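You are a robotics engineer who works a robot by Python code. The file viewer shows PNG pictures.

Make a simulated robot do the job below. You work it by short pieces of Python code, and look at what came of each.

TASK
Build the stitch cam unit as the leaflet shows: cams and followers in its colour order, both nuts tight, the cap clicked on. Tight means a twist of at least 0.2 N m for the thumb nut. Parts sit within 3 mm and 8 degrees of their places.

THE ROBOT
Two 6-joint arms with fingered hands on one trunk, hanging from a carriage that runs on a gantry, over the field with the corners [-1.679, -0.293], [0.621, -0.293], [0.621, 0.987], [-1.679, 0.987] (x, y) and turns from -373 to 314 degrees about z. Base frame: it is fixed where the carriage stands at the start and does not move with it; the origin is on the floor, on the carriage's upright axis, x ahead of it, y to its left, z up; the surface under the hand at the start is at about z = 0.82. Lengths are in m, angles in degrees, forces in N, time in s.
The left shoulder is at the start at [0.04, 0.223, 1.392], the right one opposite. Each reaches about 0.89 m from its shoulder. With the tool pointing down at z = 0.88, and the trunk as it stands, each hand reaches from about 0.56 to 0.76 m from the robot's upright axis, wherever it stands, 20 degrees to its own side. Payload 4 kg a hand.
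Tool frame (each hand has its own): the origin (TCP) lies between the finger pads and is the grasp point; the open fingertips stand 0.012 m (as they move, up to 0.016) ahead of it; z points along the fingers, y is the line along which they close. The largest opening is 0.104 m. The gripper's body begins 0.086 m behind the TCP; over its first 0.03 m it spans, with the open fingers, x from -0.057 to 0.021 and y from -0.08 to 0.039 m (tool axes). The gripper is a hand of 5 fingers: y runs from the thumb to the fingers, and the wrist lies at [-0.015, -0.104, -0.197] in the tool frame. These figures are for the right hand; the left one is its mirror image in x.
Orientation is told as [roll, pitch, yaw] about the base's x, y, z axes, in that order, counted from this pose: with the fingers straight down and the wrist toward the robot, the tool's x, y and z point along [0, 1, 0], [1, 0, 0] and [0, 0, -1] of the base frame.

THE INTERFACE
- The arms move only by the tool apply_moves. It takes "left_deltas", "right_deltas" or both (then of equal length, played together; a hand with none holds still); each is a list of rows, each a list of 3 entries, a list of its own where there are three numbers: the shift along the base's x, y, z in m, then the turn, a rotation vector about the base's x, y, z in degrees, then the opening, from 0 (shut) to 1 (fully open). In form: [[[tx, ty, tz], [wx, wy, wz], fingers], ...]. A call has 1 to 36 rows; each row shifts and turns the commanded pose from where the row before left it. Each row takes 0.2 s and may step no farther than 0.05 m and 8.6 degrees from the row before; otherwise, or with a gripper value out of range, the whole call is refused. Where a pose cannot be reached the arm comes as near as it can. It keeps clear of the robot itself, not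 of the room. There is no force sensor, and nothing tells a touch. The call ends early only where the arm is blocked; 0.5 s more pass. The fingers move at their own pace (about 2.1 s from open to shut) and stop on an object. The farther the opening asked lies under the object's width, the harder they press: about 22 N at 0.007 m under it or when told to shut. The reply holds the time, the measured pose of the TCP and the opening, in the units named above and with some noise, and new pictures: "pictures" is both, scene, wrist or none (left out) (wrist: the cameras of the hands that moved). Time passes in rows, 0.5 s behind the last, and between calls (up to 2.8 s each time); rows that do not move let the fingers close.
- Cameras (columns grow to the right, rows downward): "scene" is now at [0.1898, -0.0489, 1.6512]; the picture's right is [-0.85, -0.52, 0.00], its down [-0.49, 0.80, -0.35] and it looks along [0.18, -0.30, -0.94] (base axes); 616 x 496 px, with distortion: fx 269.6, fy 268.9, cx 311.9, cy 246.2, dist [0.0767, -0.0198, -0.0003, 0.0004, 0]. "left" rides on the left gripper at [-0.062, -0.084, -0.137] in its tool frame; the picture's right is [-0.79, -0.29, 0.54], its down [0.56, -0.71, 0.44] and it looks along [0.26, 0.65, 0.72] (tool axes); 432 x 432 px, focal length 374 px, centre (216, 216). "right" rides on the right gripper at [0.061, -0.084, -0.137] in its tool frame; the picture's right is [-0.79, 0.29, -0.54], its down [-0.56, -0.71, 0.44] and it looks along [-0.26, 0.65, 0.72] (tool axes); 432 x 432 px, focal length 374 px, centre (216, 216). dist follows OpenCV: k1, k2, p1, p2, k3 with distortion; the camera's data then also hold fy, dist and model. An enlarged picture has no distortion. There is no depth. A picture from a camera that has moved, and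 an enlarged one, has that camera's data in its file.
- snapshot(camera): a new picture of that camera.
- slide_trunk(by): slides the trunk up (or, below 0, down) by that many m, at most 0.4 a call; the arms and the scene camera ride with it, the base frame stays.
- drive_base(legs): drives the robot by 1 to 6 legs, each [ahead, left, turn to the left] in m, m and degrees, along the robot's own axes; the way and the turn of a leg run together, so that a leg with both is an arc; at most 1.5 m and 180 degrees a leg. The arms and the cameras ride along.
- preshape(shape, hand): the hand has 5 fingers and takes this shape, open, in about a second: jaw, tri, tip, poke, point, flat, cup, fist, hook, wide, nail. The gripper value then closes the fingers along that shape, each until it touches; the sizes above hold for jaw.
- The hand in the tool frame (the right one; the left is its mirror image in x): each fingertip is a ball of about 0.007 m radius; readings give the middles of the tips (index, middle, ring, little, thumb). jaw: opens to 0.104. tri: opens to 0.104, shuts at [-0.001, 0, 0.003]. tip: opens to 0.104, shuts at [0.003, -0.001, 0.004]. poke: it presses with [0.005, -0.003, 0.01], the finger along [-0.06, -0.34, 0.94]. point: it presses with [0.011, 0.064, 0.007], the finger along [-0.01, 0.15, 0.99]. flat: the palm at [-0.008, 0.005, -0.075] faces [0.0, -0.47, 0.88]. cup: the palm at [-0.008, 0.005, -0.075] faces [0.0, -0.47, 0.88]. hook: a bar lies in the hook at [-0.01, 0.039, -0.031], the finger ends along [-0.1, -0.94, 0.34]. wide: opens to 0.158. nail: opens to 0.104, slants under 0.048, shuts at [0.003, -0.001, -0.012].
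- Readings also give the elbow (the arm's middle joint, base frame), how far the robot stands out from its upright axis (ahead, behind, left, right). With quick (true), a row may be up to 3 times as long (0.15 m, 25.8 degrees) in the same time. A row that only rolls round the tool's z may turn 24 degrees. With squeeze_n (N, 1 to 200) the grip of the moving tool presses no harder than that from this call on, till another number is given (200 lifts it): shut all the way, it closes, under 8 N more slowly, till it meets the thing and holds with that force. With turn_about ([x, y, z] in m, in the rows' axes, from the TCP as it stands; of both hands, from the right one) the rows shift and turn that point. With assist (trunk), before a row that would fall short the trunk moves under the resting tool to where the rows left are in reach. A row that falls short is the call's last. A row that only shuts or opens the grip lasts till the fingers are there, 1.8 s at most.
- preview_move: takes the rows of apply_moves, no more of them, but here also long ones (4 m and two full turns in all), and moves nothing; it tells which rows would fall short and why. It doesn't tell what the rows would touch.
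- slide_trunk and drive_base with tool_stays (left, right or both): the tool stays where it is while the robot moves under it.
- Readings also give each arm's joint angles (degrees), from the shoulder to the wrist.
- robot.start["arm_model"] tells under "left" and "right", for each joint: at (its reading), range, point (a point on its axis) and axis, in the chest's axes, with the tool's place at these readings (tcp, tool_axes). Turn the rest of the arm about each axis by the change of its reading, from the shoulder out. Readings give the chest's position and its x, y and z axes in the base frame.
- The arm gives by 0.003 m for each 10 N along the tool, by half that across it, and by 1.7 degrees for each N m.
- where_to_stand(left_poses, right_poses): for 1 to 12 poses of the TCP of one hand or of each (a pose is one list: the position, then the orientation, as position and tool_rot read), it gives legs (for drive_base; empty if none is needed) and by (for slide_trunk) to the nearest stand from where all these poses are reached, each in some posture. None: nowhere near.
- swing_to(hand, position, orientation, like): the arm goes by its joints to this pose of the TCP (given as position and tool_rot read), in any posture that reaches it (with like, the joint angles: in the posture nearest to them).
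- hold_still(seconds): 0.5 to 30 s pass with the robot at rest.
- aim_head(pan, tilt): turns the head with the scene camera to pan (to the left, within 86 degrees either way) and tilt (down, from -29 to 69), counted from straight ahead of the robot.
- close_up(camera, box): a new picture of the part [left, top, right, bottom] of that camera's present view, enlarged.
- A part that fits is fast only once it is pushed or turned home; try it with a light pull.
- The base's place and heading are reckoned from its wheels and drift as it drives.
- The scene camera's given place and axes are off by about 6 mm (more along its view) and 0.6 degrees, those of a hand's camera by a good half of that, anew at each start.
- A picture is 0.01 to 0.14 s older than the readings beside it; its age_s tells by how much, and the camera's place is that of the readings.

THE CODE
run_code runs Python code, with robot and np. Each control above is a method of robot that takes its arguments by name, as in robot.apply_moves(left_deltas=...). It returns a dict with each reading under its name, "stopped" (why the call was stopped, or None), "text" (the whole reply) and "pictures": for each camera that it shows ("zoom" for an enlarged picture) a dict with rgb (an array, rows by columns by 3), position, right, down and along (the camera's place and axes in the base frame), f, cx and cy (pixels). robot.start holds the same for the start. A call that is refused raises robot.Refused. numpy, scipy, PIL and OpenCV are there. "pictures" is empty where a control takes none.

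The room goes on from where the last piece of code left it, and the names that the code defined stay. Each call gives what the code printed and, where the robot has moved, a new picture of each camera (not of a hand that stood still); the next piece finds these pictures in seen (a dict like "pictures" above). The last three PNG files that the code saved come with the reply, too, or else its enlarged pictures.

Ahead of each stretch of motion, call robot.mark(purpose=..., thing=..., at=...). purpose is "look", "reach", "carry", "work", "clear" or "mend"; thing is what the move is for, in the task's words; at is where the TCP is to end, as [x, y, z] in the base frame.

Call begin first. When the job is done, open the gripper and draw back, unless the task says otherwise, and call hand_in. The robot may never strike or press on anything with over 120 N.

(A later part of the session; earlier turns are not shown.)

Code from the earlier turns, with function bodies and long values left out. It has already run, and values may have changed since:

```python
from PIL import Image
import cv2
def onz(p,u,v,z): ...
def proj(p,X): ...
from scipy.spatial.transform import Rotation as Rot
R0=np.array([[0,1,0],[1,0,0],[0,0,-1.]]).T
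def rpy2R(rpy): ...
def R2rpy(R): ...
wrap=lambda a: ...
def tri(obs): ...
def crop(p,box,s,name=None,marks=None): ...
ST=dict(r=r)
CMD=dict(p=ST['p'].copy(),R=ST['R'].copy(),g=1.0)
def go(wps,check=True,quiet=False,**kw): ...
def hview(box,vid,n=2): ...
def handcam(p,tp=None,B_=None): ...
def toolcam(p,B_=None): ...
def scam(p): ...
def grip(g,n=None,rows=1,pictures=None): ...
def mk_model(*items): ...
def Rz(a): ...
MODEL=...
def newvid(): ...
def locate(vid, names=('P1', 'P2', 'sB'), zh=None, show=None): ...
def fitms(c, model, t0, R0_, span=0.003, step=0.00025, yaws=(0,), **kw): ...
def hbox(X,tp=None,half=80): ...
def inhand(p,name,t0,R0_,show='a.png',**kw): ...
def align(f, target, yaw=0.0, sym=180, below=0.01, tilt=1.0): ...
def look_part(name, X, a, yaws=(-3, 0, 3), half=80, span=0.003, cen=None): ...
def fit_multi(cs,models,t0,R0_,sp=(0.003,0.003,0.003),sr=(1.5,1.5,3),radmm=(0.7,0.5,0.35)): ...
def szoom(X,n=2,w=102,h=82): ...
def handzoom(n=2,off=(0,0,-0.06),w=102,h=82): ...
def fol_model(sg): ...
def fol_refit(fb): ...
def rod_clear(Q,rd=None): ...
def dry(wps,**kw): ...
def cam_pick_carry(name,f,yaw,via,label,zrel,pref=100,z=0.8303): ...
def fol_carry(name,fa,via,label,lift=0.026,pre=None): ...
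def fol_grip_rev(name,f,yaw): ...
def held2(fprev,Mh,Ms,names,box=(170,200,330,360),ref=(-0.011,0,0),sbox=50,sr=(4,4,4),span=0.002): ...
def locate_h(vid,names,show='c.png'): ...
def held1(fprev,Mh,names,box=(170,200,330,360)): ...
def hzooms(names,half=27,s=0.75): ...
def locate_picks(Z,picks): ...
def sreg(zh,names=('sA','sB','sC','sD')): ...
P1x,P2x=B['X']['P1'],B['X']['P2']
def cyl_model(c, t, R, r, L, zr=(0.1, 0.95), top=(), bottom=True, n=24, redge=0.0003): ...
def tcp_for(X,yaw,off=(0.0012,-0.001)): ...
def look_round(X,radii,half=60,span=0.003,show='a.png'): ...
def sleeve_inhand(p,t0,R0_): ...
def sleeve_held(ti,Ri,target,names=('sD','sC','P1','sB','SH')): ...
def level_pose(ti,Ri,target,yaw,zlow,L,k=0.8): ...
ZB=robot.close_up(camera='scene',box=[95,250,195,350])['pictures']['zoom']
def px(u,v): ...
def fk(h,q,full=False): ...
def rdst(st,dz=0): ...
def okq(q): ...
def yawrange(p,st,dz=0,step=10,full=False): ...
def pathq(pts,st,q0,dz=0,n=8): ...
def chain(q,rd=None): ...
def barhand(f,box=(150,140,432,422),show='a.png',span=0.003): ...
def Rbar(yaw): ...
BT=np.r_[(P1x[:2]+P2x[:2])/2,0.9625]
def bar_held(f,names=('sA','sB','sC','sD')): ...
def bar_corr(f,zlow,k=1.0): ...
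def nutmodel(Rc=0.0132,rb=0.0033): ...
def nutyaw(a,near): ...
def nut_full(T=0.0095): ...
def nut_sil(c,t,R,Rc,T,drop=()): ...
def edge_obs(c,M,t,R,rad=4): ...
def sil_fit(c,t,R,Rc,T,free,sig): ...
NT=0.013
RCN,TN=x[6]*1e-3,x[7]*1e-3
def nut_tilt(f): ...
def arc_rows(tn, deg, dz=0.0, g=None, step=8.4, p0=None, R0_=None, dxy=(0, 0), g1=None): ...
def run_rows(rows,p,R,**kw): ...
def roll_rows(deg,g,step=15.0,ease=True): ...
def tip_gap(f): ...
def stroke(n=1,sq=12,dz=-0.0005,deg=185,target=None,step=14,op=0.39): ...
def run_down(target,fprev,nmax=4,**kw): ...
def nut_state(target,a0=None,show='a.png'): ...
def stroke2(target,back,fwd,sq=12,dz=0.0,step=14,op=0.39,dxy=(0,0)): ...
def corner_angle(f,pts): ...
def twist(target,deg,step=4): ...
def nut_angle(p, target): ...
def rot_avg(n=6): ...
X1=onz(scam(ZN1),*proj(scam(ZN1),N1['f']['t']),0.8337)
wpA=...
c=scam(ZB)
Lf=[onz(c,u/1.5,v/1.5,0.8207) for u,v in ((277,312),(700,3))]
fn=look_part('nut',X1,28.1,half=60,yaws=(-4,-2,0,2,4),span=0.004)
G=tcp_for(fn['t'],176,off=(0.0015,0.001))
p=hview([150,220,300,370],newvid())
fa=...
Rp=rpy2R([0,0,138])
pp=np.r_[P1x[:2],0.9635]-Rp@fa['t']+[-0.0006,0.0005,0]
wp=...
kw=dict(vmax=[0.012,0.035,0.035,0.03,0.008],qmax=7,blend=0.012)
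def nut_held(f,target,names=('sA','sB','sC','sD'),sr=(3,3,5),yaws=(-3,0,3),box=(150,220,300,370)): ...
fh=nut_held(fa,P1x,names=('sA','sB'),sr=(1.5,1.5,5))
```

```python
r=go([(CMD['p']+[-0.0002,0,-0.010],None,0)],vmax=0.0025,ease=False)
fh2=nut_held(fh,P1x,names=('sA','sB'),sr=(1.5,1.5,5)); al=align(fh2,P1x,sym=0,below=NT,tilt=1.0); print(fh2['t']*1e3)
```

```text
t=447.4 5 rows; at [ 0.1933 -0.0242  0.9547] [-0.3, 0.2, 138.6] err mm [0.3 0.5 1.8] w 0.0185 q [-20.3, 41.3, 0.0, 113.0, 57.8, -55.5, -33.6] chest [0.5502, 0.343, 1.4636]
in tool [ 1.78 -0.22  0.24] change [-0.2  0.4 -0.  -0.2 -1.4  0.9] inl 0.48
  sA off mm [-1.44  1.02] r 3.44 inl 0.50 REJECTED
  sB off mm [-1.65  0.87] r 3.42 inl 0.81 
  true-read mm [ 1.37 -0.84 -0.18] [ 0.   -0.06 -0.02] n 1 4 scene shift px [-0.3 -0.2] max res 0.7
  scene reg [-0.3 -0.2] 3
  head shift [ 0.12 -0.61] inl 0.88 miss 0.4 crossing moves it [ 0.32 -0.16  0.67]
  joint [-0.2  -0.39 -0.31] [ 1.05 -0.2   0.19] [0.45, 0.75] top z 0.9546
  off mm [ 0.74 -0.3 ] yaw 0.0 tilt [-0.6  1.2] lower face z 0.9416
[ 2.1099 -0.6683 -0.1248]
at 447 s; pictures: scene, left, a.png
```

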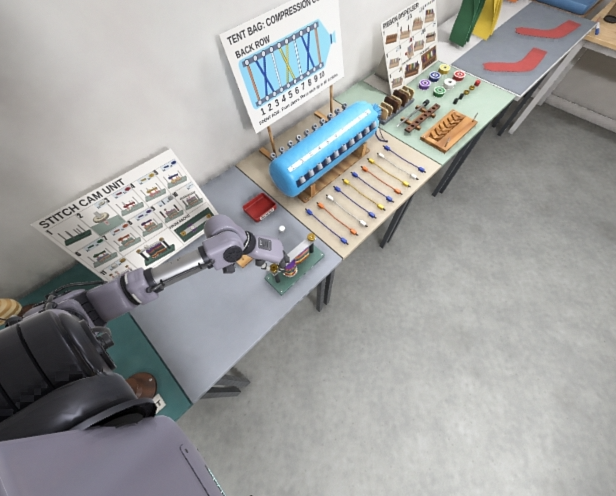

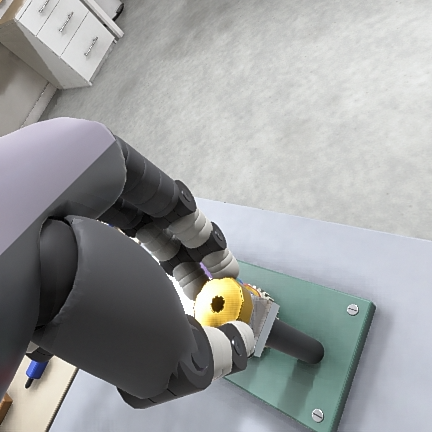

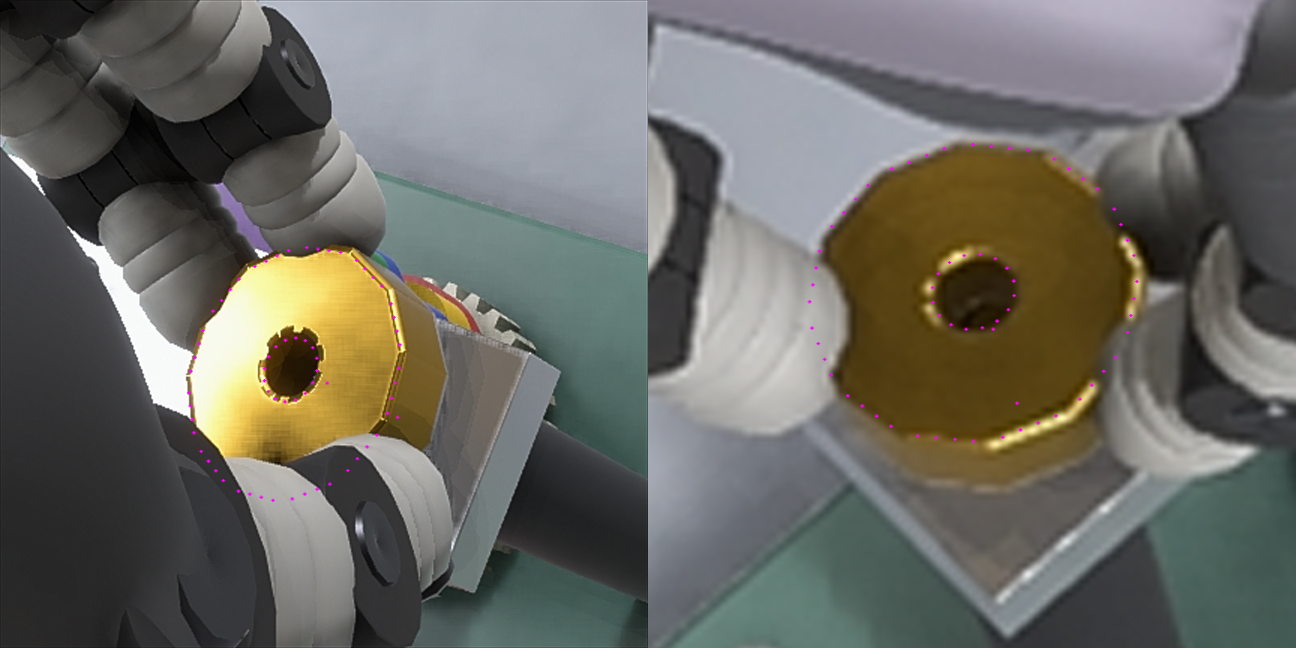

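```python
r=go([(CMD['p']+[-0.0003,0,-0.0065],None,0)],vmax=0.0025,ease=False)
robot.mark(purpose="work",thing="thumb nut",at=[0.193,-0.027,0.948])
tn=np.array([0.0019,-0.0005,0.0])
r=run_rows(*arc_rows(tn,-63,dz=-0.0008))
ST['nutz']=0.9485
h0=nut_state(P1x); print(tip_gap(h0)); crop(h0['pic'],[0,0,432,432],2,'a.png',marks=np.r_[h0['pts'],h0['tip']]); print(CMD['p'],R2rpy(CMD['R']))
```

```text
t=448.3 3 rows; at [ 0.1938 -0.0249  0.9474] [-0.3, 0.2, 138.6] err mm [ 1.1 -0.2  1. ] w 0.0181 q [-19.9, 40.3, 0.0, 112.0, 57.6, -55.7, -34.8] chest [0.5502, 0.3429, 1.4636]
t=450.4 8 rows; at [ 0.1957 -0.0266  0.948 ] [-0.2, 0.1, 75.1] err mm [ 2.  -0.2  2.4] rot err [-0.1 -0.2  0.1] w 0.0181 tips [[-0.0071, 0.015, 0.0045], [0.0106, 0.0148, 0.0043], [-0.0007, -0.019, 0.004]]
nut seen off [ 1.01 -0.31  0.99] angle 22.6 inl 0.69
-0.0014999999999999961
[ 0.1937 -0.0264  0.9456] [ 0.  0. 75.]
at 450 s; pictures: scene, left, a.png
```

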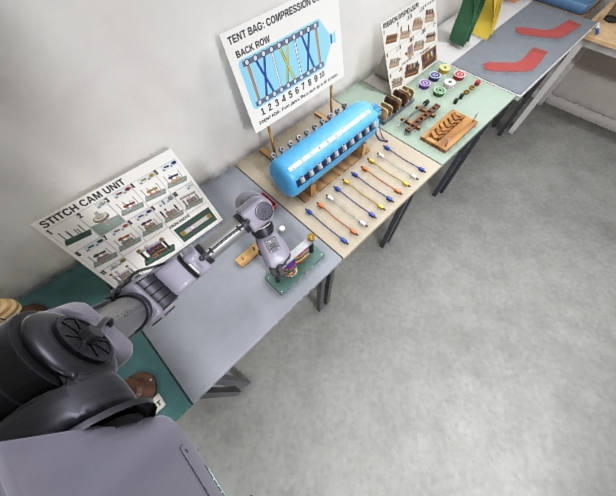

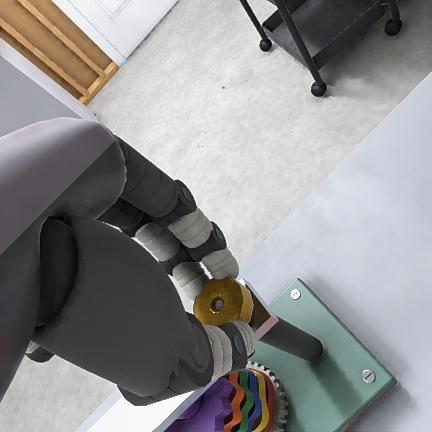

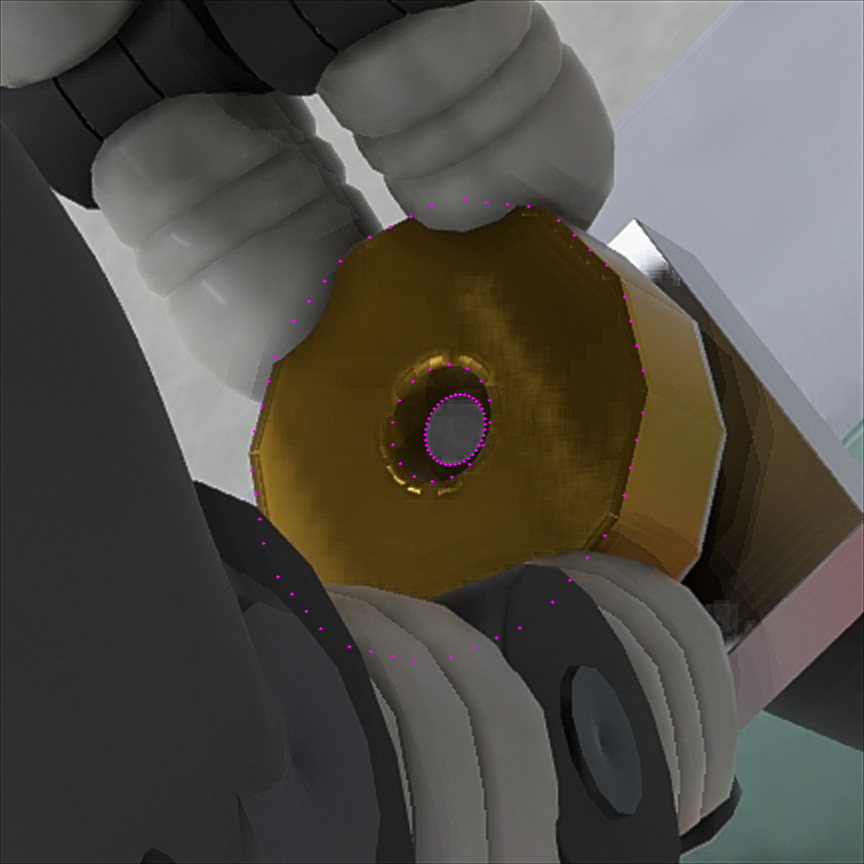

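```python
def stroke3(target,back,fwd,sq=12,dz=0.0,step=14,op=0.39,dxy=(0,0),bstep=19):
    rows=[[[0,0,0],[0,0,0],op]]+roll_rows(back,op,step=bstep)+[[[dxy[0],dxy[1],dz],[0,0,0],0.0]]+[[[0,0,0],[0,0,0],0.0]]*3+roll_rows(-fwd,0.0,step=step)
    r=run_rows(rows,CMD['p']+[dxy[0],dxy[1],dz],Rz(back-fwd)@CMD['R'],squeeze_n=sq); ST['nutz']-=fwd/360*0.001
    f=nut_state(target); f['h']=tip_gap(f); print('   tip above nut top mm %.2f'%(f['h']*1e3)); crop(f['pic'],[0,0,432,432],2,'a.png',marks=np.r_[f['pts'],f['tip']]); return f
h1=stroke3(P1x,213,213,dz=-0.0002,dxy=(-0.001,0.0002))
```

```text
t=458.9 35 rows; at [ 0.1948 -0.028   0.9479] [0.1, -0.1, 75.3] err mm [ 2.1 -1.8  2.5] rot err [0.1 0.1 0.3] w 0.019 tips [[-0.0066, 0.0163, 0.0048], [0.0096, 0.0139, 0.004], [-0.0008, -0.0177, 0.0017]]
nut seen off [ 1.7  -1.68  2.23] angle 26.0 inl 0.72
   tip above nut top mm -0.95
at 459 s; pictures: scene, a.png
```

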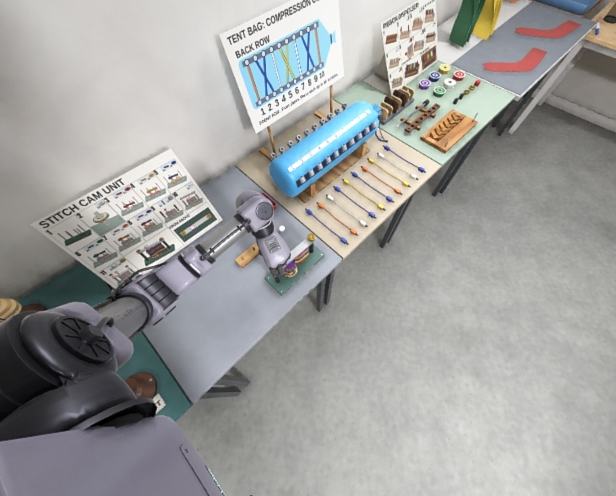

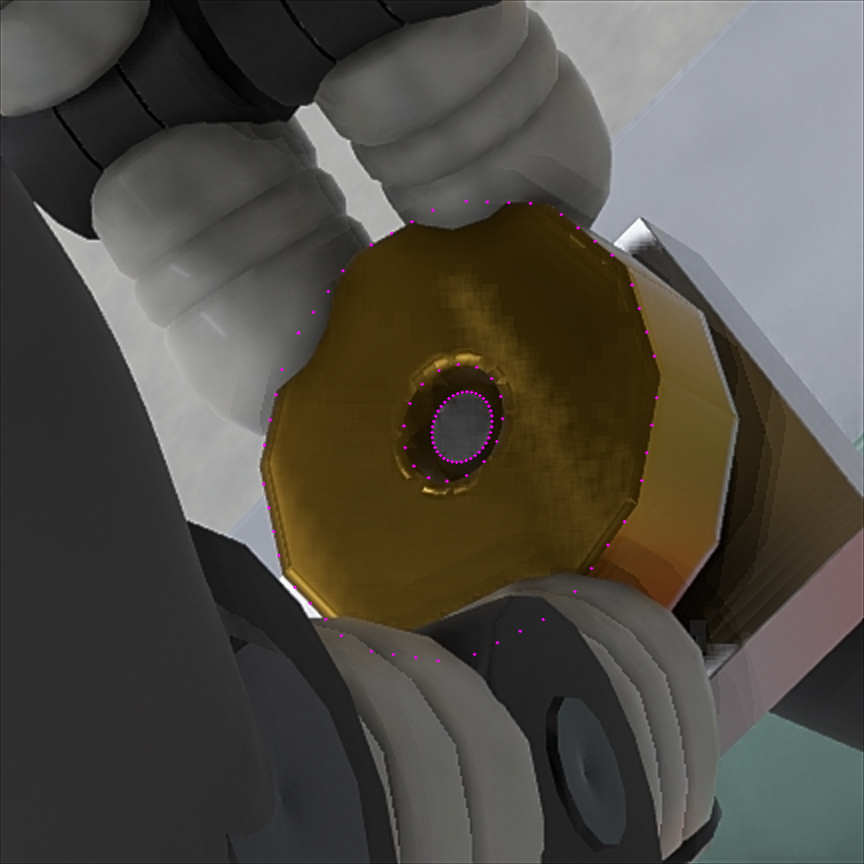

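```python
hp=h1
for i in range(4):
    h=stroke3(P1x,213,213,dz=-0.0006); adv=h['h']-hp['h']; hp=h
    if adv<0.0003: break
```

```text
t=469.0 35 rows; at [ 0.1935 -0.0282  0.946 ] [-0.1, 0.1, 75.4] err mm [ 0.8 -2.   1.2] rot err [-0.1 -0.1  0.4] w 0.0207 tips [[-0.0067, 0.017, 0.0049], [0.0106, 0.0156, 0.0035], [-0.0012, -0.0171, 0.0021]]
nut seen off [ 0.66 -1.04  0.89] angle 27.0 inl 0.73
   tip above nut top mm -0.40
t=478.6 35 rows; at [ 0.1963 -0.0273  0.9458] [-0.1, 0.4, 75.5] err mm [ 3.6 -1.1  1.6] rot err [-0.4  0.   0.5] w 0.0198 tips [[-0.0068, 0.0156, 0.0029], [0.0106, 0.0156, 0.0035], [-0.0003, -0.0178, 0.0034]]
nut seen off [ 2.13 -0.49  1.71] angle 24.6 inl 0.69
   tip above nut top mm 0.20
t=488.5 35 rows; at [ 0.1937 -0.0275  0.9454] [-0.4, 0.2, 75.6] err mm [ 1.  -1.3  1.8] rot err [-0.3 -0.3  0.6] w 0.0191 tips [[-0.0059, 0.0154, 0.0038], [0.0092, 0.0141, 0.0027], [-0.0003, -0.0178, 0.0034]]
nut seen off [ 0.99 -0.75  1.52] angle 26.6 inl 0.70
   tip above nut top mm 0.75
t=498.4 35 rows; at [ 0.1942 -0.0275  0.9444] [0.0, 0.3, 75.7] err mm [ 1.5 -1.3  1.4] rot err [-0.3  0.1  0.7] w 0.0198 tips [[-0.007, 0.0152, 0.0037], [0.0106, 0.0149, 0.0033], [-0.0003, -0.0178, 0.0034]]
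nut seen off [ 0.49 -0.59  1.04] angle 26.2 inl 0.59
   tip above nut top mm 1.35
at 498 s; pictures: scene, a.png
```

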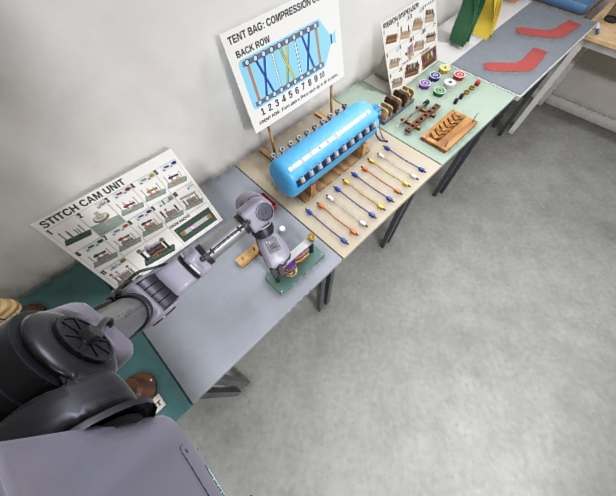

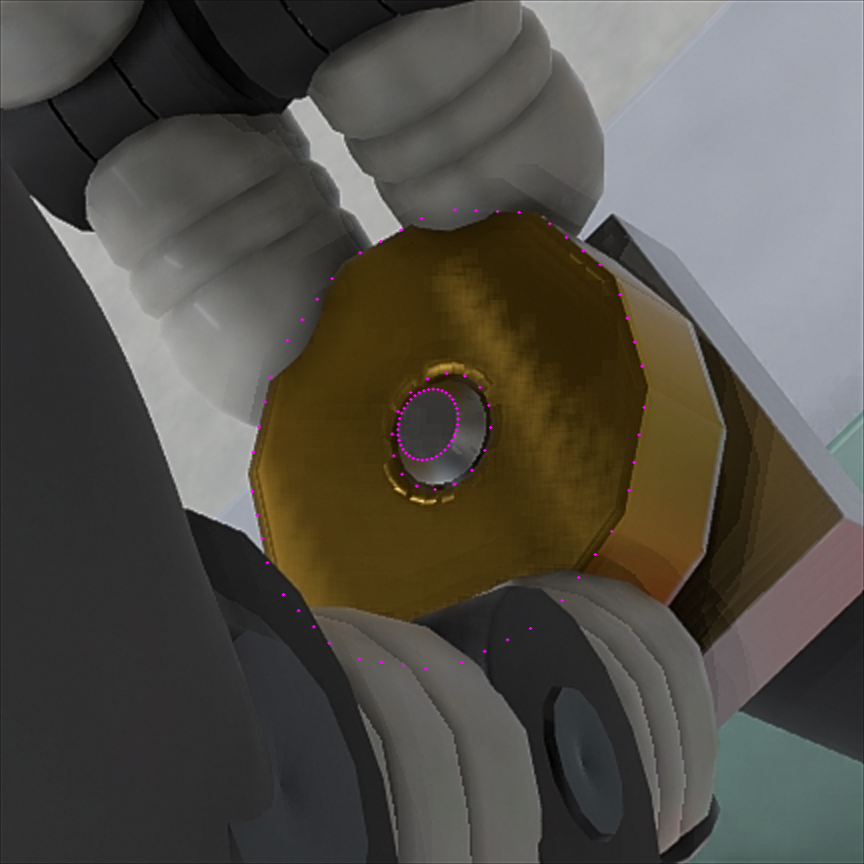

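```python
h6=stroke3(P1x,213,213,dz=-0.0004); print(CMD['p'])
```

```text
t=508.5 35 rows; at [ 0.196  -0.0277  0.9439] [-0.1, 0.0, 75.5] err mm [ 3.3 -1.5  1.3] rot err [-0.  -0.1  0.5] w 0.0179 tips [[-0.0064, 0.0143, 0.004], [0.01, 0.0159, 0.0036], [0.0, -0.0189, 0.0028]]
nut seen off [ 1.14 -1.45  1.01] angle 23.1 inl 0.62
   tip above nut top mm 2.00
[ 0.1927 -0.0262  0.9426]
at 509 s; pictures: scene, a.png
```

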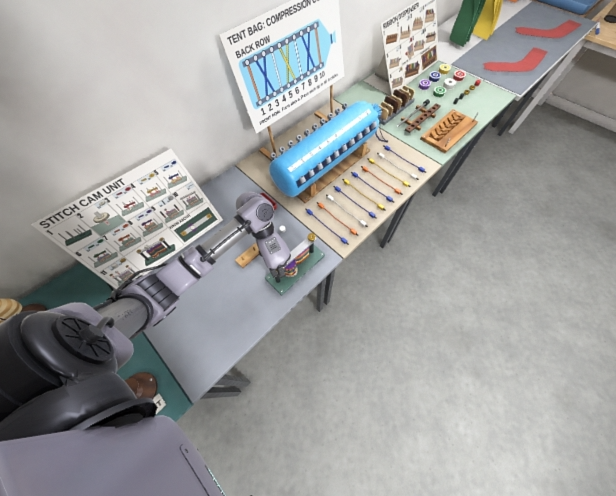

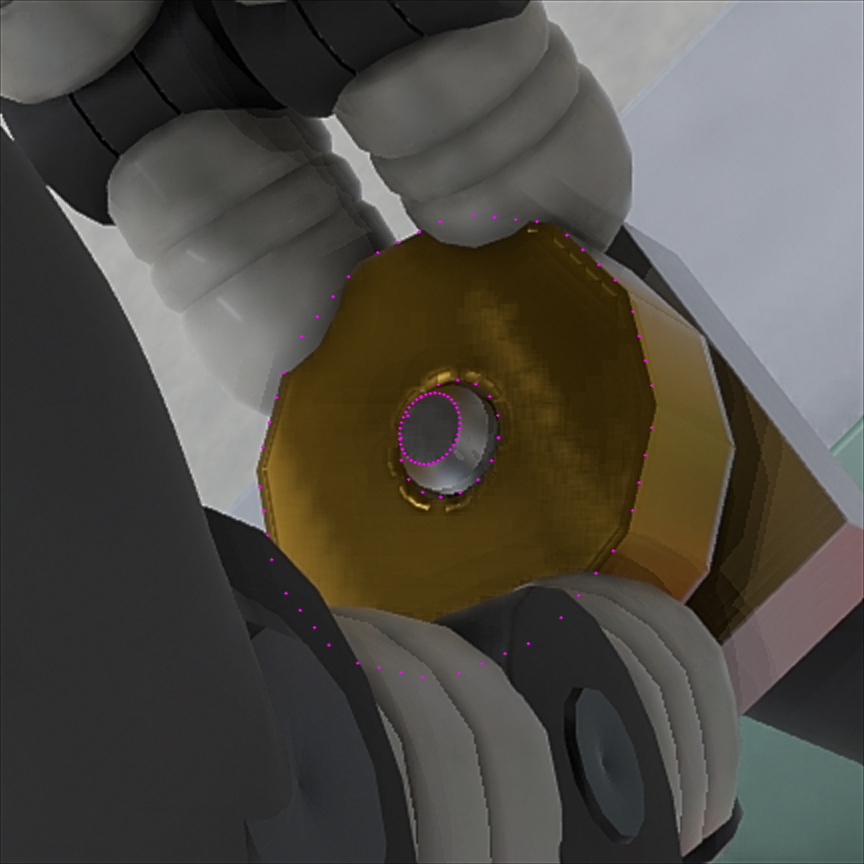

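```python
def nut_ang2(target,z=None):
    X=np.r_[target[:2],ST['nutz'] if z is None else z]; p=hview(hbox(X,half=55),newvid()); c=handcam(p)
    f=fitms(c,mk_model(('circ',[0.0131],[0,0,0],48),('circ',[0.0033],[0,0,0],16)),X,np.eye(3),sp=(0.003,0.003,0.0005),sr=(0.1,0.1,0.1),span=0.004)
    # radial profile of the outline -> phase of its 12th harmonic
    im=cv2.GaussianBlur(c['rgb'].astype(np.float32),(0,0),0.7); y=(im[...,0]-im[...,2])/(im[...,0]+im[...,2]+10); L=np.log(im.mean(2)+8)
    gx=cv2.Sobel(y,cv2.CV_32F,1,0); gy=cv2.Sobel(y,cv2.CV_32F,0,1); lx=cv2.Sobel(L,cv2.CV_32F,1,0); ly=cv2.Sobel(L,cv2.CV_32F,0,1)
    v=c['position']-f['t']; av=np.arctan2(v[1],v[0]); tot=0; pts=[]
    for dz,rng in ((0.0,np.radians(np.r_[115:245:1.0])),(-TN,np.radians(np.r_[-15:70:1.0])),(0.0,np.radians(np.r_[-15:70:1.0]))):
        for rr in np.arange(0.0124,0.0142,0.0001):
            th=av+rng; Q=f['t']+np.c_[rr*np.cos(th),rr*np.sin(th),dz+0*th]; uv=proj(c,Q); jx=(proj(c,Q+[1e-4,0,0])-uv)/1e-4; jy=(proj(c,Q+[0,1e-4,0])-uv)/1e-4; U=(uv-0.5).astype(np.float32)[None]
            for ax,ay,wt in ((gx,gy,1.0),(lx,ly,0.3)):
                a=cv2.remap(ax,U[...,0],U[...,1],cv2.INTER_LINEAR)[0]; b=cv2.remap(ay,U[...,0],U[...,1],cv2.INTER_LINEAR)[0]; G=(a*jx[:,0]+b*jx[:,1])+1j*(a*jy[:,0]+b*jy[:,1])
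                ok=np.abs(np.cos(np.angle(G)-th))>0.94; tot+=(wt*np.minimum(np.abs(G)/7000,1.0)**2*np.exp(12j*np.angle(G)))[ok].sum()
    a=(np.degrees(np.angle(tot))/12-15)%30; f.update(a=a,pic=p,q=abs(tot)); return f
h=nut_ang2(P1x); print(h['a'],h['q']); corner_angle(h6,[(629,292),(656,405),(629,532)])
rows=[[[0,0,0],[0,0,0],0.39]]+roll_rows(180,0.39,step=19)+[[[0,0,0],[0,0,0],0.0]]*4
r=run_rows(rows,CMD['p'],Rz(180)@CMD['R'],squeeze_n=22)
k0=nut_ang2(P1x); print('nut',k0['a'],k0['q']); crop(k0['pic'],[0,0,432,432],2,'a.png');
```

```text
23.82205357774933 790.7790201562221
[22.5 24.2] mean 23.4 [6.8 6.8]
t=514.2 16 rows; at [ 0.1933 -0.0273  0.944 ] [-0.2, 0.3, -104.2] err mm [ 0.6 -1.1  1.4] rot err [0.3 0.1 0.8] w 0.0169 tips [[-0.0071, 0.0147, 0.0042], [0.01, 0.0159, 0.0036], [0.0002, -0.0181, 0.0036]]
nut 23.704970335342345 820.847972611092
at 514 s; pictures: scene, left, a.png
```

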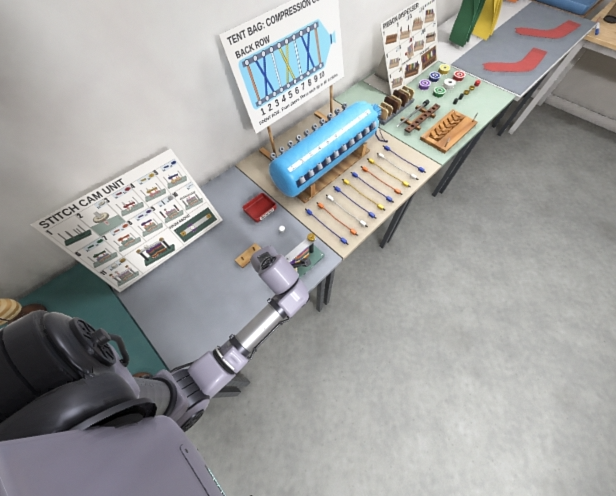

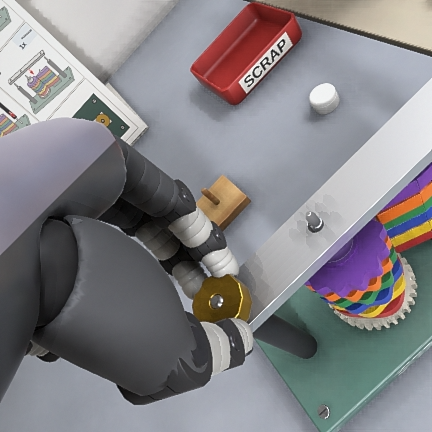

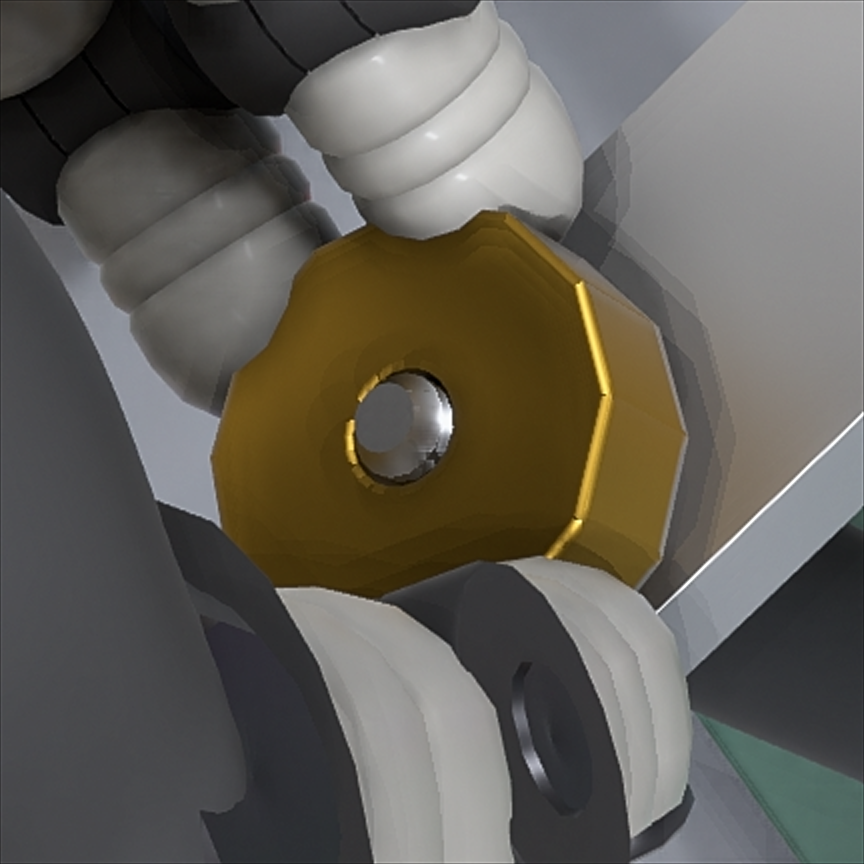

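```python
TL=[]
def tstep(target,prev,deg,step=12):
    y0=Rot.from_matrix(ST['R']@R0.T).as_euler('xyz',degrees=True)[2]
    r=run_rows(roll_rows(-deg,0.0,step=step,ease=False),CMD['p'],Rz(-deg)@CMD['R']); k=nut_ang2(target)
    dy=wrap(r['left_tool_rot'][2]-y0); k['lag']=(k['a']-prev['a']-dy+4)%30-4; k['turn']=dy+k['lag']; print('   hand %.1f nut %.1f lag %.1f (angle %.1f, q %.0f)'%(dy,k['turn'],k['lag'],k['a'],k['q']),r['left_joint angles']); TL.append((k['a'],r)); crop(k['pic'],[0,0,432,432],2,'a.png'); return k
k=k0
for i in range(6):
    k=tstep(P1x,k,24)
    if k['lag']>4: break
```

```text
t=515.0 2 rows; at [ 0.1936 -0.0269  0.9439] [-0.1, 0.1, -128.0] err mm [ 0.9 -0.7  1.3] rot err [0.1 0.  1. ] w 0.0159 tips [[-0.0071, 0.0147, 0.0042], [0.01, 0.0159, 0.0036], [-0.0008, -0.0173, 0.003]]
   hand -23.8 nut -22.5 lag 1.3 (angle 1.3, q 890) [-15.7, 3.7, 0.0, 108.6, -26.7, -71.0, 56.9]
t=515.9 2 rows; at [ 0.1939 -0.026   0.9449] [-0.4, 0.0, -152.3] err mm [1.2 0.2 2.3] rot err [0.4 0.2 0.7] w 0.0159 tips [[-0.0071, 0.0147, 0.0042], [0.01, 0.0159, 0.0036], [-0.0008, -0.0173, 0.003]]
   hand -24.3 nut -23.8 lag 0.5 (angle 7.4, q 941) [-20.9, 12.0, 0.0, 113.3, -9.7, -60.8, 37.0]
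t=516.7 2 rows; at [ 0.1934 -0.0254  0.9437] [-0.1, 0.5, -176.0] err mm [0.7 0.8 1.1] rot err [ 0.1 -0.5  1. ] w 0.0153 tips [[-0.0068, 0.0138, 0.0038], [0.01, 0.0159, 0.0036], [0.0002, -0.018, 0.0033]]
   hand -23.7 nut -26.2 lag -2.5 (angle 11.2, q 826) [-23.3, 22.4, 0.0, 115.2, 11.4, -54.6, 15.6]
t=517.5 2 rows; at [ 0.1935 -0.0255  0.9443] [-0.3, 0.4, 159.7] err mm [0.8 0.7 1.7] rot err [ 0.1 -0.5  0.7] w 0.0152 tips [[-0.0068, 0.0138, 0.0038], [0.01, 0.0159, 0.0036], [0.0008, -0.0181, 0.0023]]
   hand -24.3 nut -24.6 lag -0.3 (angle 16.6, q 733) [-23.3, 33.4, 0.0, 114.6, 36.3, -51.5, -9.8]
t=518.4 2 rows; at [ 0.1947 -0.0264  0.9439] [-0.1, 0.3, 135.6] err mm [ 2.  -0.2  1.3] rot err [-0.1 -0.3  0.6] w 0.0152 tips [[-0.0068, 0.0138, 0.0038], [0.01, 0.0159, 0.0036], [0.0008, -0.0181, 0.0023]]
   hand -24.1 nut -24.0 lag 0.1 (angle 22.6, q 691) [-18.9, 40.1, 0.0, 110.6, 59.8, -56.9, -39.0]
t=519.3 2 rows; at [ 0.1958 -0.0258  0.9448] [-0.3, 0.1, 111.7] err mm [3.1 0.4 2.2] rot err [ 0.  -0.3  0.7] w 0.0153 tips [[-0.0068, 0.0138, 0.0038], [0.01, 0.0159, 0.0036], [-0.0003, -0.0179, 0.0028]]
   hand -23.9 nut -22.6 lag 1.3 (angle 0.0, q 617) [-10.4, 40.2, 0.0, 103.5, 72.6, -73.0, -65.3]
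at 519 s; pictures: scene, left, a.png
```

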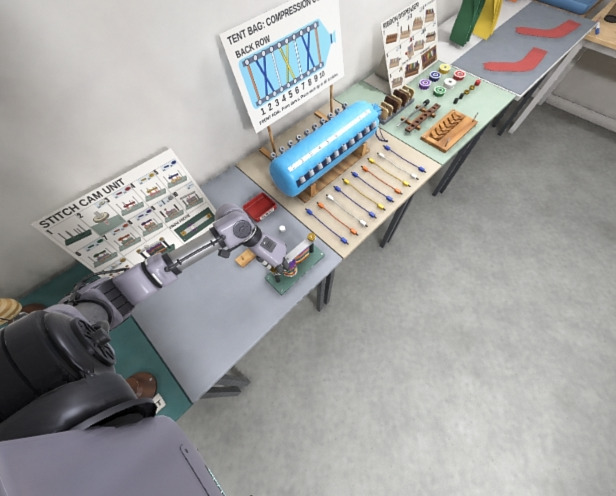

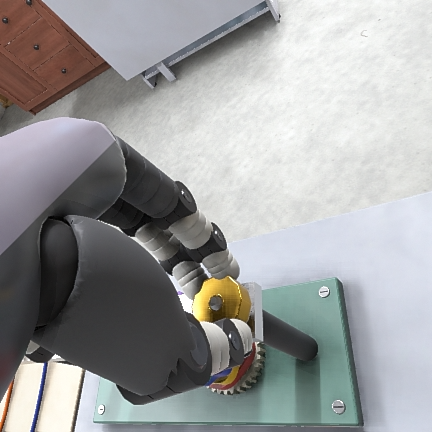

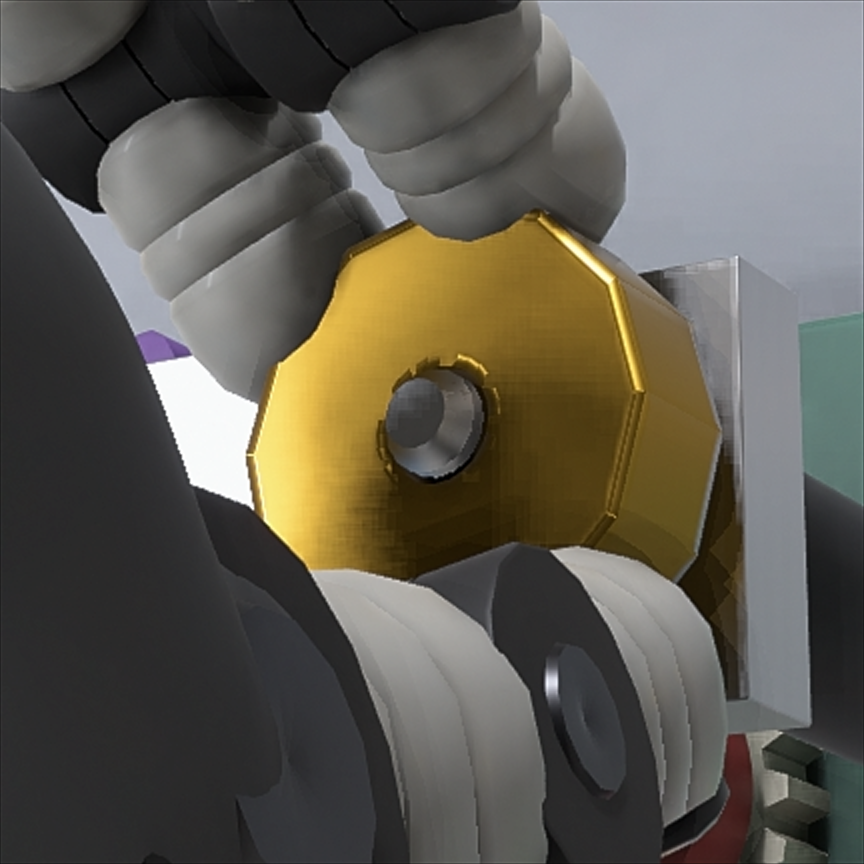

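```python
for i in range(2):
    k=tstep(P1x,k,18,step=9)
    if k['lag']>4: break
f=nut_state(P1x,show='b.png'); print(tip_gap(f))
```

```text
t=520.0 2 rows; at [ 0.1961 -0.0263  0.9449] [-0.2, 0.0, 93.8] err mm [ 3.4 -0.1  2.3] rot err [ 0.  -0.2  0.8] w 0.0152 tips [[-0.0068, 0.0138, 0.0038], [0.01, 0.0159, 0.0036], [-0.0003, -0.0179, 0.0028]]
   hand -17.9 nut -16.7 lag 1.2 (angle 13.4, q 682) [-3.4, 36.9, 0.0, 98.0, 73.5, -87.8, -81.8]
t=520.7 2 rows; at [ 0.1948 -0.0282  0.9434] [-0.5, 0.2, 76.1] err mm [ 2.1 -2.   0.8] rot err [-0.3 -0.4  1.1] w 0.0152 tips [[-0.0068, 0.0138, 0.0038], [0.01, 0.0146, 0.0038], [-0.0011, -0.0179, 0.0028]]
   hand -17.7 nut -14.4 lag 3.3 (angle 28.9, q 608) [3.4, 31.9, 0.0, 92.7, 68.7, -102.7, -96.9]
nut seen off [ 0.27 -1.65  0.59] angle 28.2 inl 0.61
0.002450000000000014
at 521 s; pictures: scene, left, a.png, b.png
```

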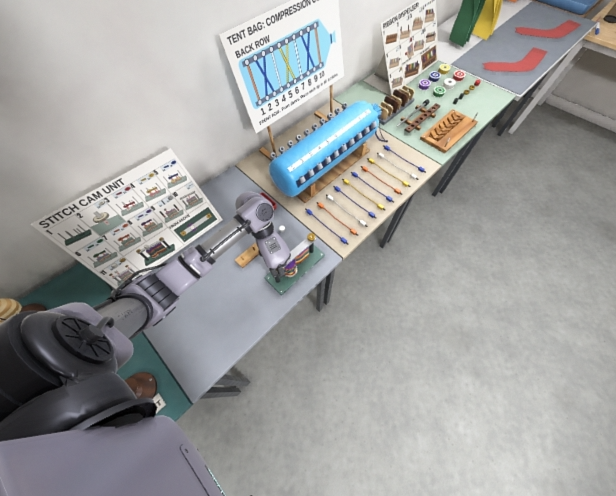

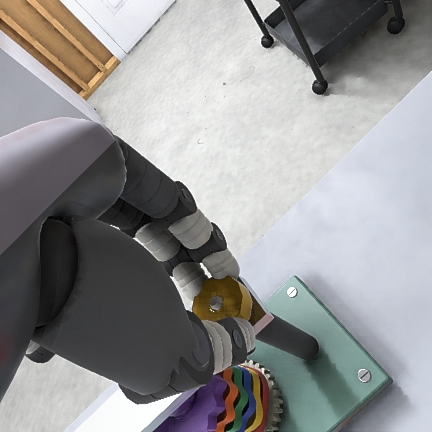

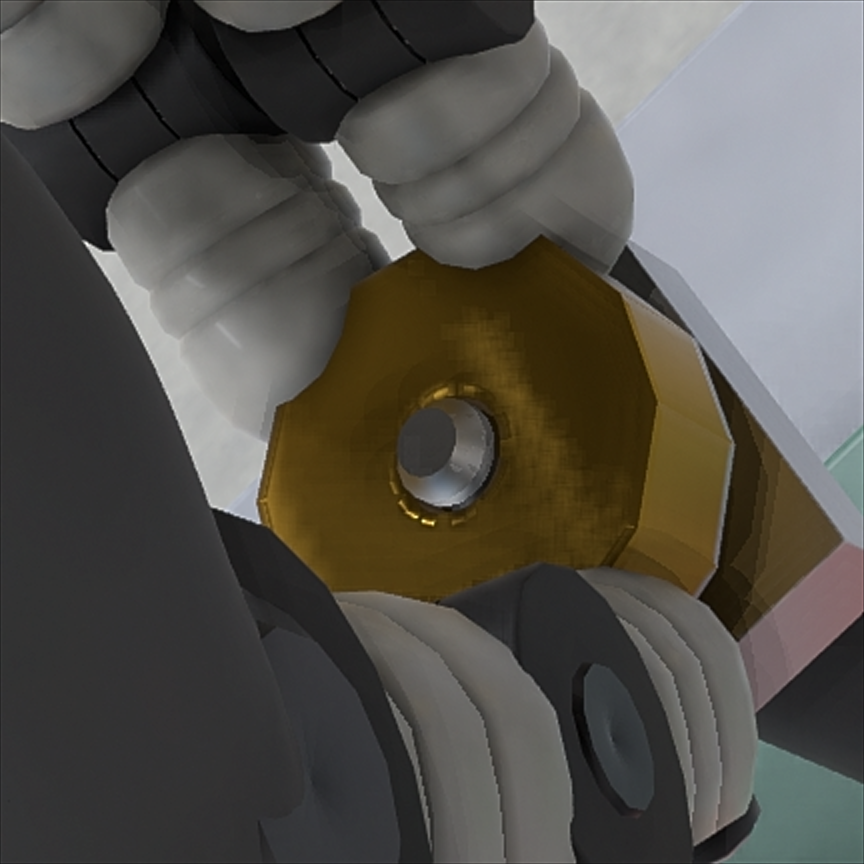

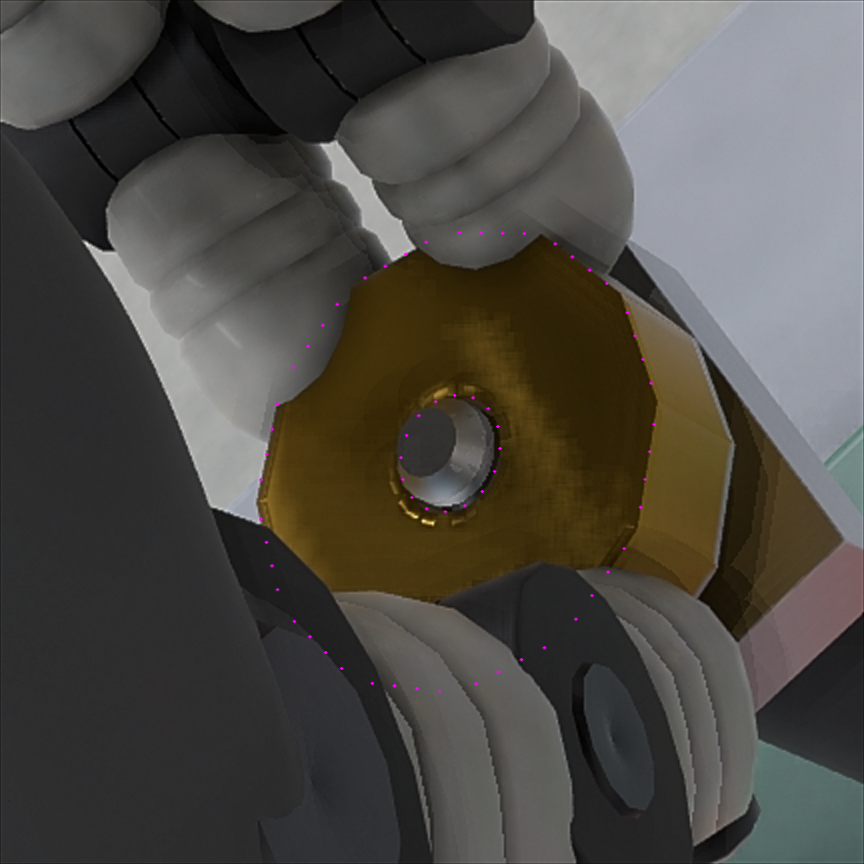

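```python
rows=[[[0,0,0],[0,0,0],0.39]]+roll_rows(96,0.39,step=19)+[[[0,0,0],[0,0,0],0.0]]*4
r=run_rows(rows,CMD['p'],Rz(96)@CMD['R'],squeeze_n=22)
k=nut_ang2(P1x); print('nut',k['a'],k['q'],r['left_joint angles'])
for i in range(2): k=tstep(P1x,k,12,step=4)
```

```text
t=526.0 12 rows; at [ 0.1942 -0.0262  0.944 ] [-0.2, 0.3, 171.8] err mm [1.5 0.  1.4] rot err [ 0.2 -0.3  0.8] w 0.0163 tips [[-0.0068, 0.0138, 0.0038], [0.0098, 0.0152, 0.0034], [-0.0002, -0.0186, 0.0034]]
nut 29.234078396267513 702.1273959357744 [-23.9, 28.2, 0.0, 115.4, 23.6, -52.1, 3.7]
t=527.1 3 rows; at [ 0.1944 -0.0267  0.944 ] [-0.3, 0.3, 160.0] err mm [ 1.7 -0.5  1.4] rot err [ 0.2 -0.4  1. ] w 0.0153 tips [[-0.0072, 0.0146, 0.0057], [0.0097, 0.0134, 0.0036], [-0.0029, -0.0185, 0.0023]]
   hand -11.8 nut -5.4 lag 6.4 (angle 23.9, q 554) [-23.5, 33.6, 0.0, 114.6, 36.5, -51.1, -9.3]
t=528.2 3 rows; at [ 0.1946 -0.0267  0.9439] [-0.4, 0.1, 147.8] err mm [ 1.9 -0.5  1.3] rot err [ 0.3 -0.3  0.8] w 0.0154 tips [[-0.0077, 0.0144, 0.0045], [0.0097, 0.0134, 0.0036], [-0.0029, -0.0185, 0.0023]]
   hand -12.2 nut -11.0 lag 1.2 (angle 12.9, q 559) [-21.8, 37.9, 0.0, 113.0, 49.4, -52.4, -24.2]
at 528 s; pictures: scene, left, a.png
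```

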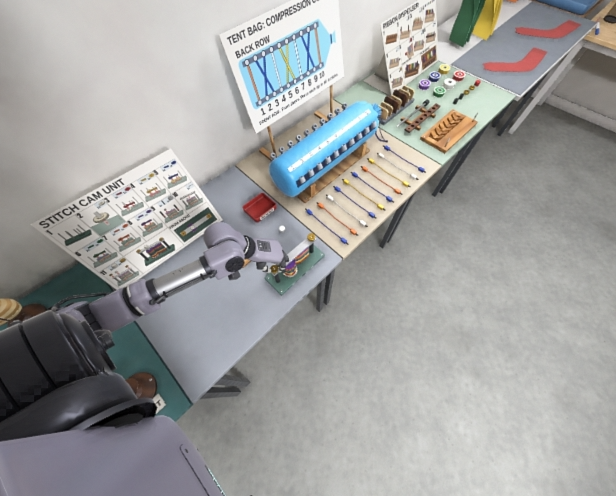

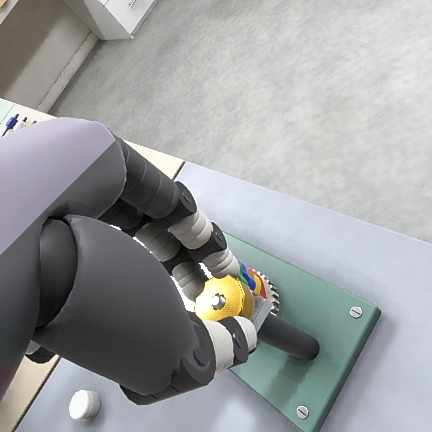

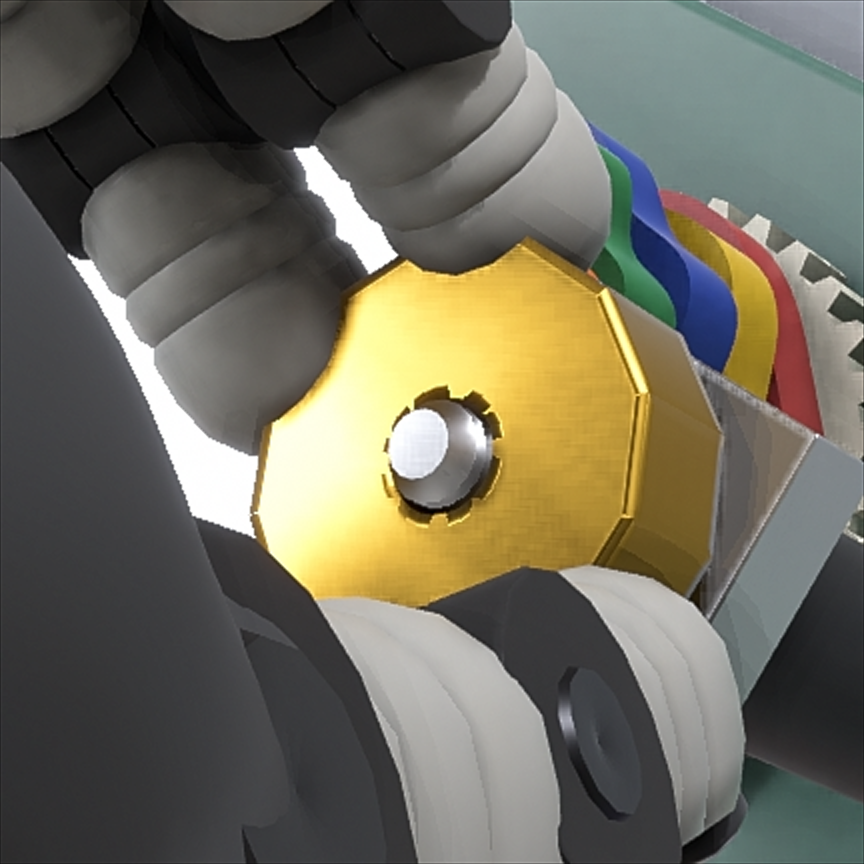

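```python
for i in range(5):
    k=tstep(P1x,k,12,step=4)
    if k['turn']>-2.5: break
```

```text
t=529.3 3 rows; at [ 0.1949 -0.0271  0.9448] [-0.2, 0.0, 136.1] err mm [ 2.2 -0.9  2.2] rot err [ 0.1 -0.1  1.1] w 0.0154 tips [[-0.0077, 0.0144, 0.0045], [0.0097, 0.0134, 0.0036], [-0.0029, -0.0185, 0.0023]]
   hand -11.7 nut -10.9 lag 0.8 (angle 2.0, q 629) [-19.1, 40.4, 0.0, 110.6, 60.2, -56.3, -38.7]
t=530.2 3 rows; at [ 0.1945 -0.0276  0.9447] [-0.1, 0.0, 123.9] err mm [ 1.8 -1.4  2.1] rot err [ 0.1 -0.1  0.9] w 0.0157 tips [[-0.0077, 0.0144, 0.0045], [0.0097, 0.0134, 0.0036], [-0.0009, -0.0177, 0.0031]]
   hand -12.2 nut -8.5 lag 3.7 (angle 23.6, q 704) [-15.0, 41.1, 0.0, 107.2, 68.2, -63.6, -52.7]
t=531.2 3 rows; at [ 0.1921 -0.0275  0.9452] [-0.2, 0.3, 112.3] err mm [-0.6 -1.3  2.6] rot err [-0.2 -0.3  1.3] w 0.0147 tips [[-0.0076, 0.0159, 0.0044], [0.0095, 0.0122, 0.0029], [0.0024, -0.0166, 0.0018]]
   hand -11.6 nut 0.7 lag 12.3 (angle 24.2, q 785) [-10.2, 39.9, 0.0, 103.4, 72.0, -72.7, -64.8]
at 531 s; pictures: scene, left, a.png
```

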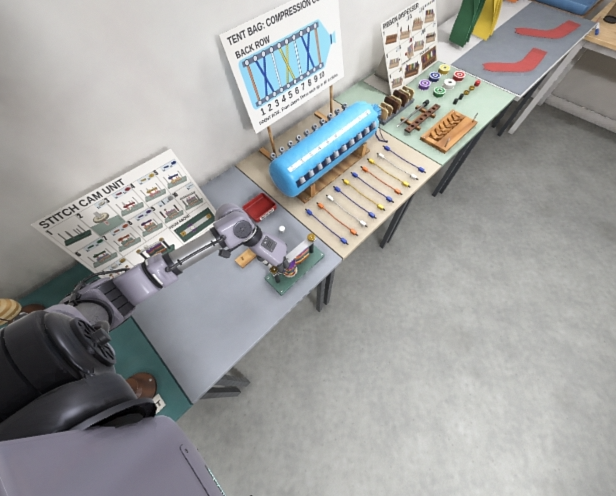

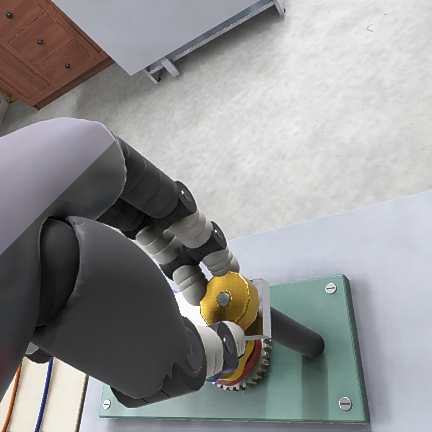

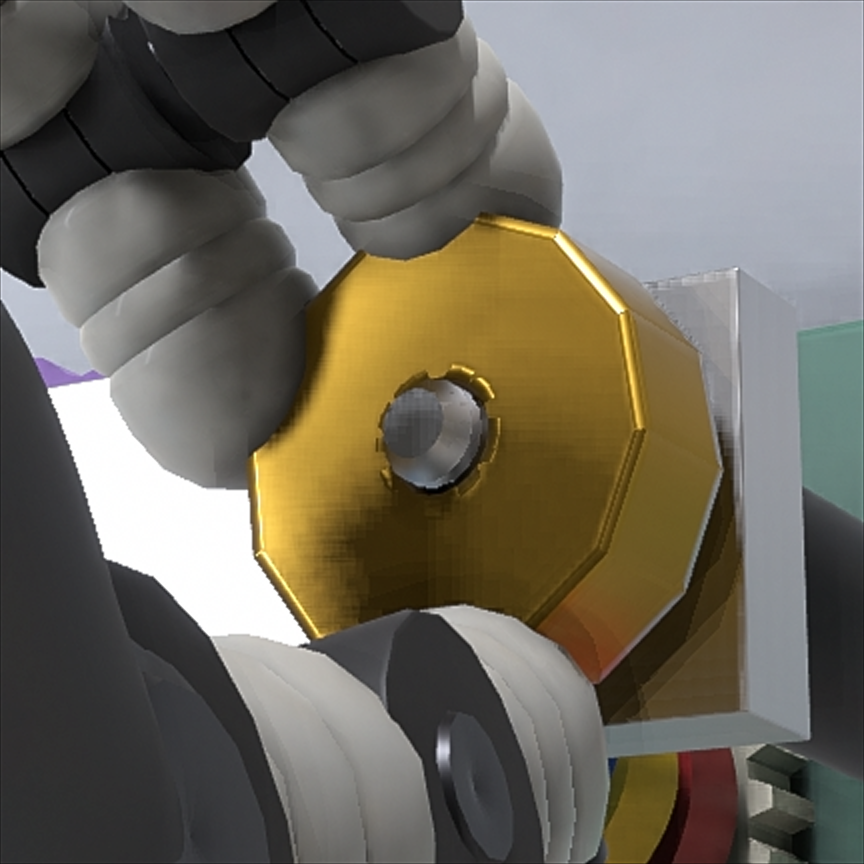

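```python
d=np.array([0.0006,0.0012,0.0])
rows=[[[0,0,0],[0,0,0],0.39]]+roll_rows(65,0.39,step=19)+[[d.tolist(),[0,0,0],0.0]]+[[[0,0,0],[0,0,0],0.0]]*4
r=run_rows(rows,CMD['p']+d,Rz(65)@CMD['R'],squeeze_n=200)
k=nut_ang2(P1x); print('nut',k['a'],k['q'],r['left_joint angles'], ST['R'].T@(k['t']-ST['p'])*1e3)
k=tstep(P1x,k,24,step=12); print(ST['R'].T@(k['t']-ST['p'])*1e3)
```

```text
t=534.9 11 rows; at [ 0.1945 -0.0252  0.9451] [-0.1, 0.3, 176.9] err mm [ 1.2 -0.2  2.5] rot err [ 0.1 -0.3  0.9] w 0.0207 tips [[-0.0067, 0.0149, 0.0038], [0.0098, 0.0148, 0.0044], [0.0002, -0.0176, 0.0013]]
nut 24.584737836034627 829.3739658562833 [-23.9, 25.8, 0.0, 115.5, 18.4, -53.0, 8.8] [2.5474 1.1419 0.6106]
t=535.8 2 rows; at [ 0.1924 -0.029   0.9459] [0.1, 0.5, 152.6] err mm [-0.9 -4.   3.3] rot err [-0.3 -0.4  0.6] w 0.0175 tips [[-0.0066, 0.0178, 0.004], [0.0098, 0.0133, 0.0033], [-0.0017, -0.0173, 0.0024]]
   hand -24.3 nut -0.7 lag 23.6 (angle 23.8, q 656) [-22.6, 36.2, 0.0, 113.7, 43.9, -51.8, -18.3]
[-0.2708  1.9227  1.1676]
at 536 s; pictures: scene, left, a.png
```

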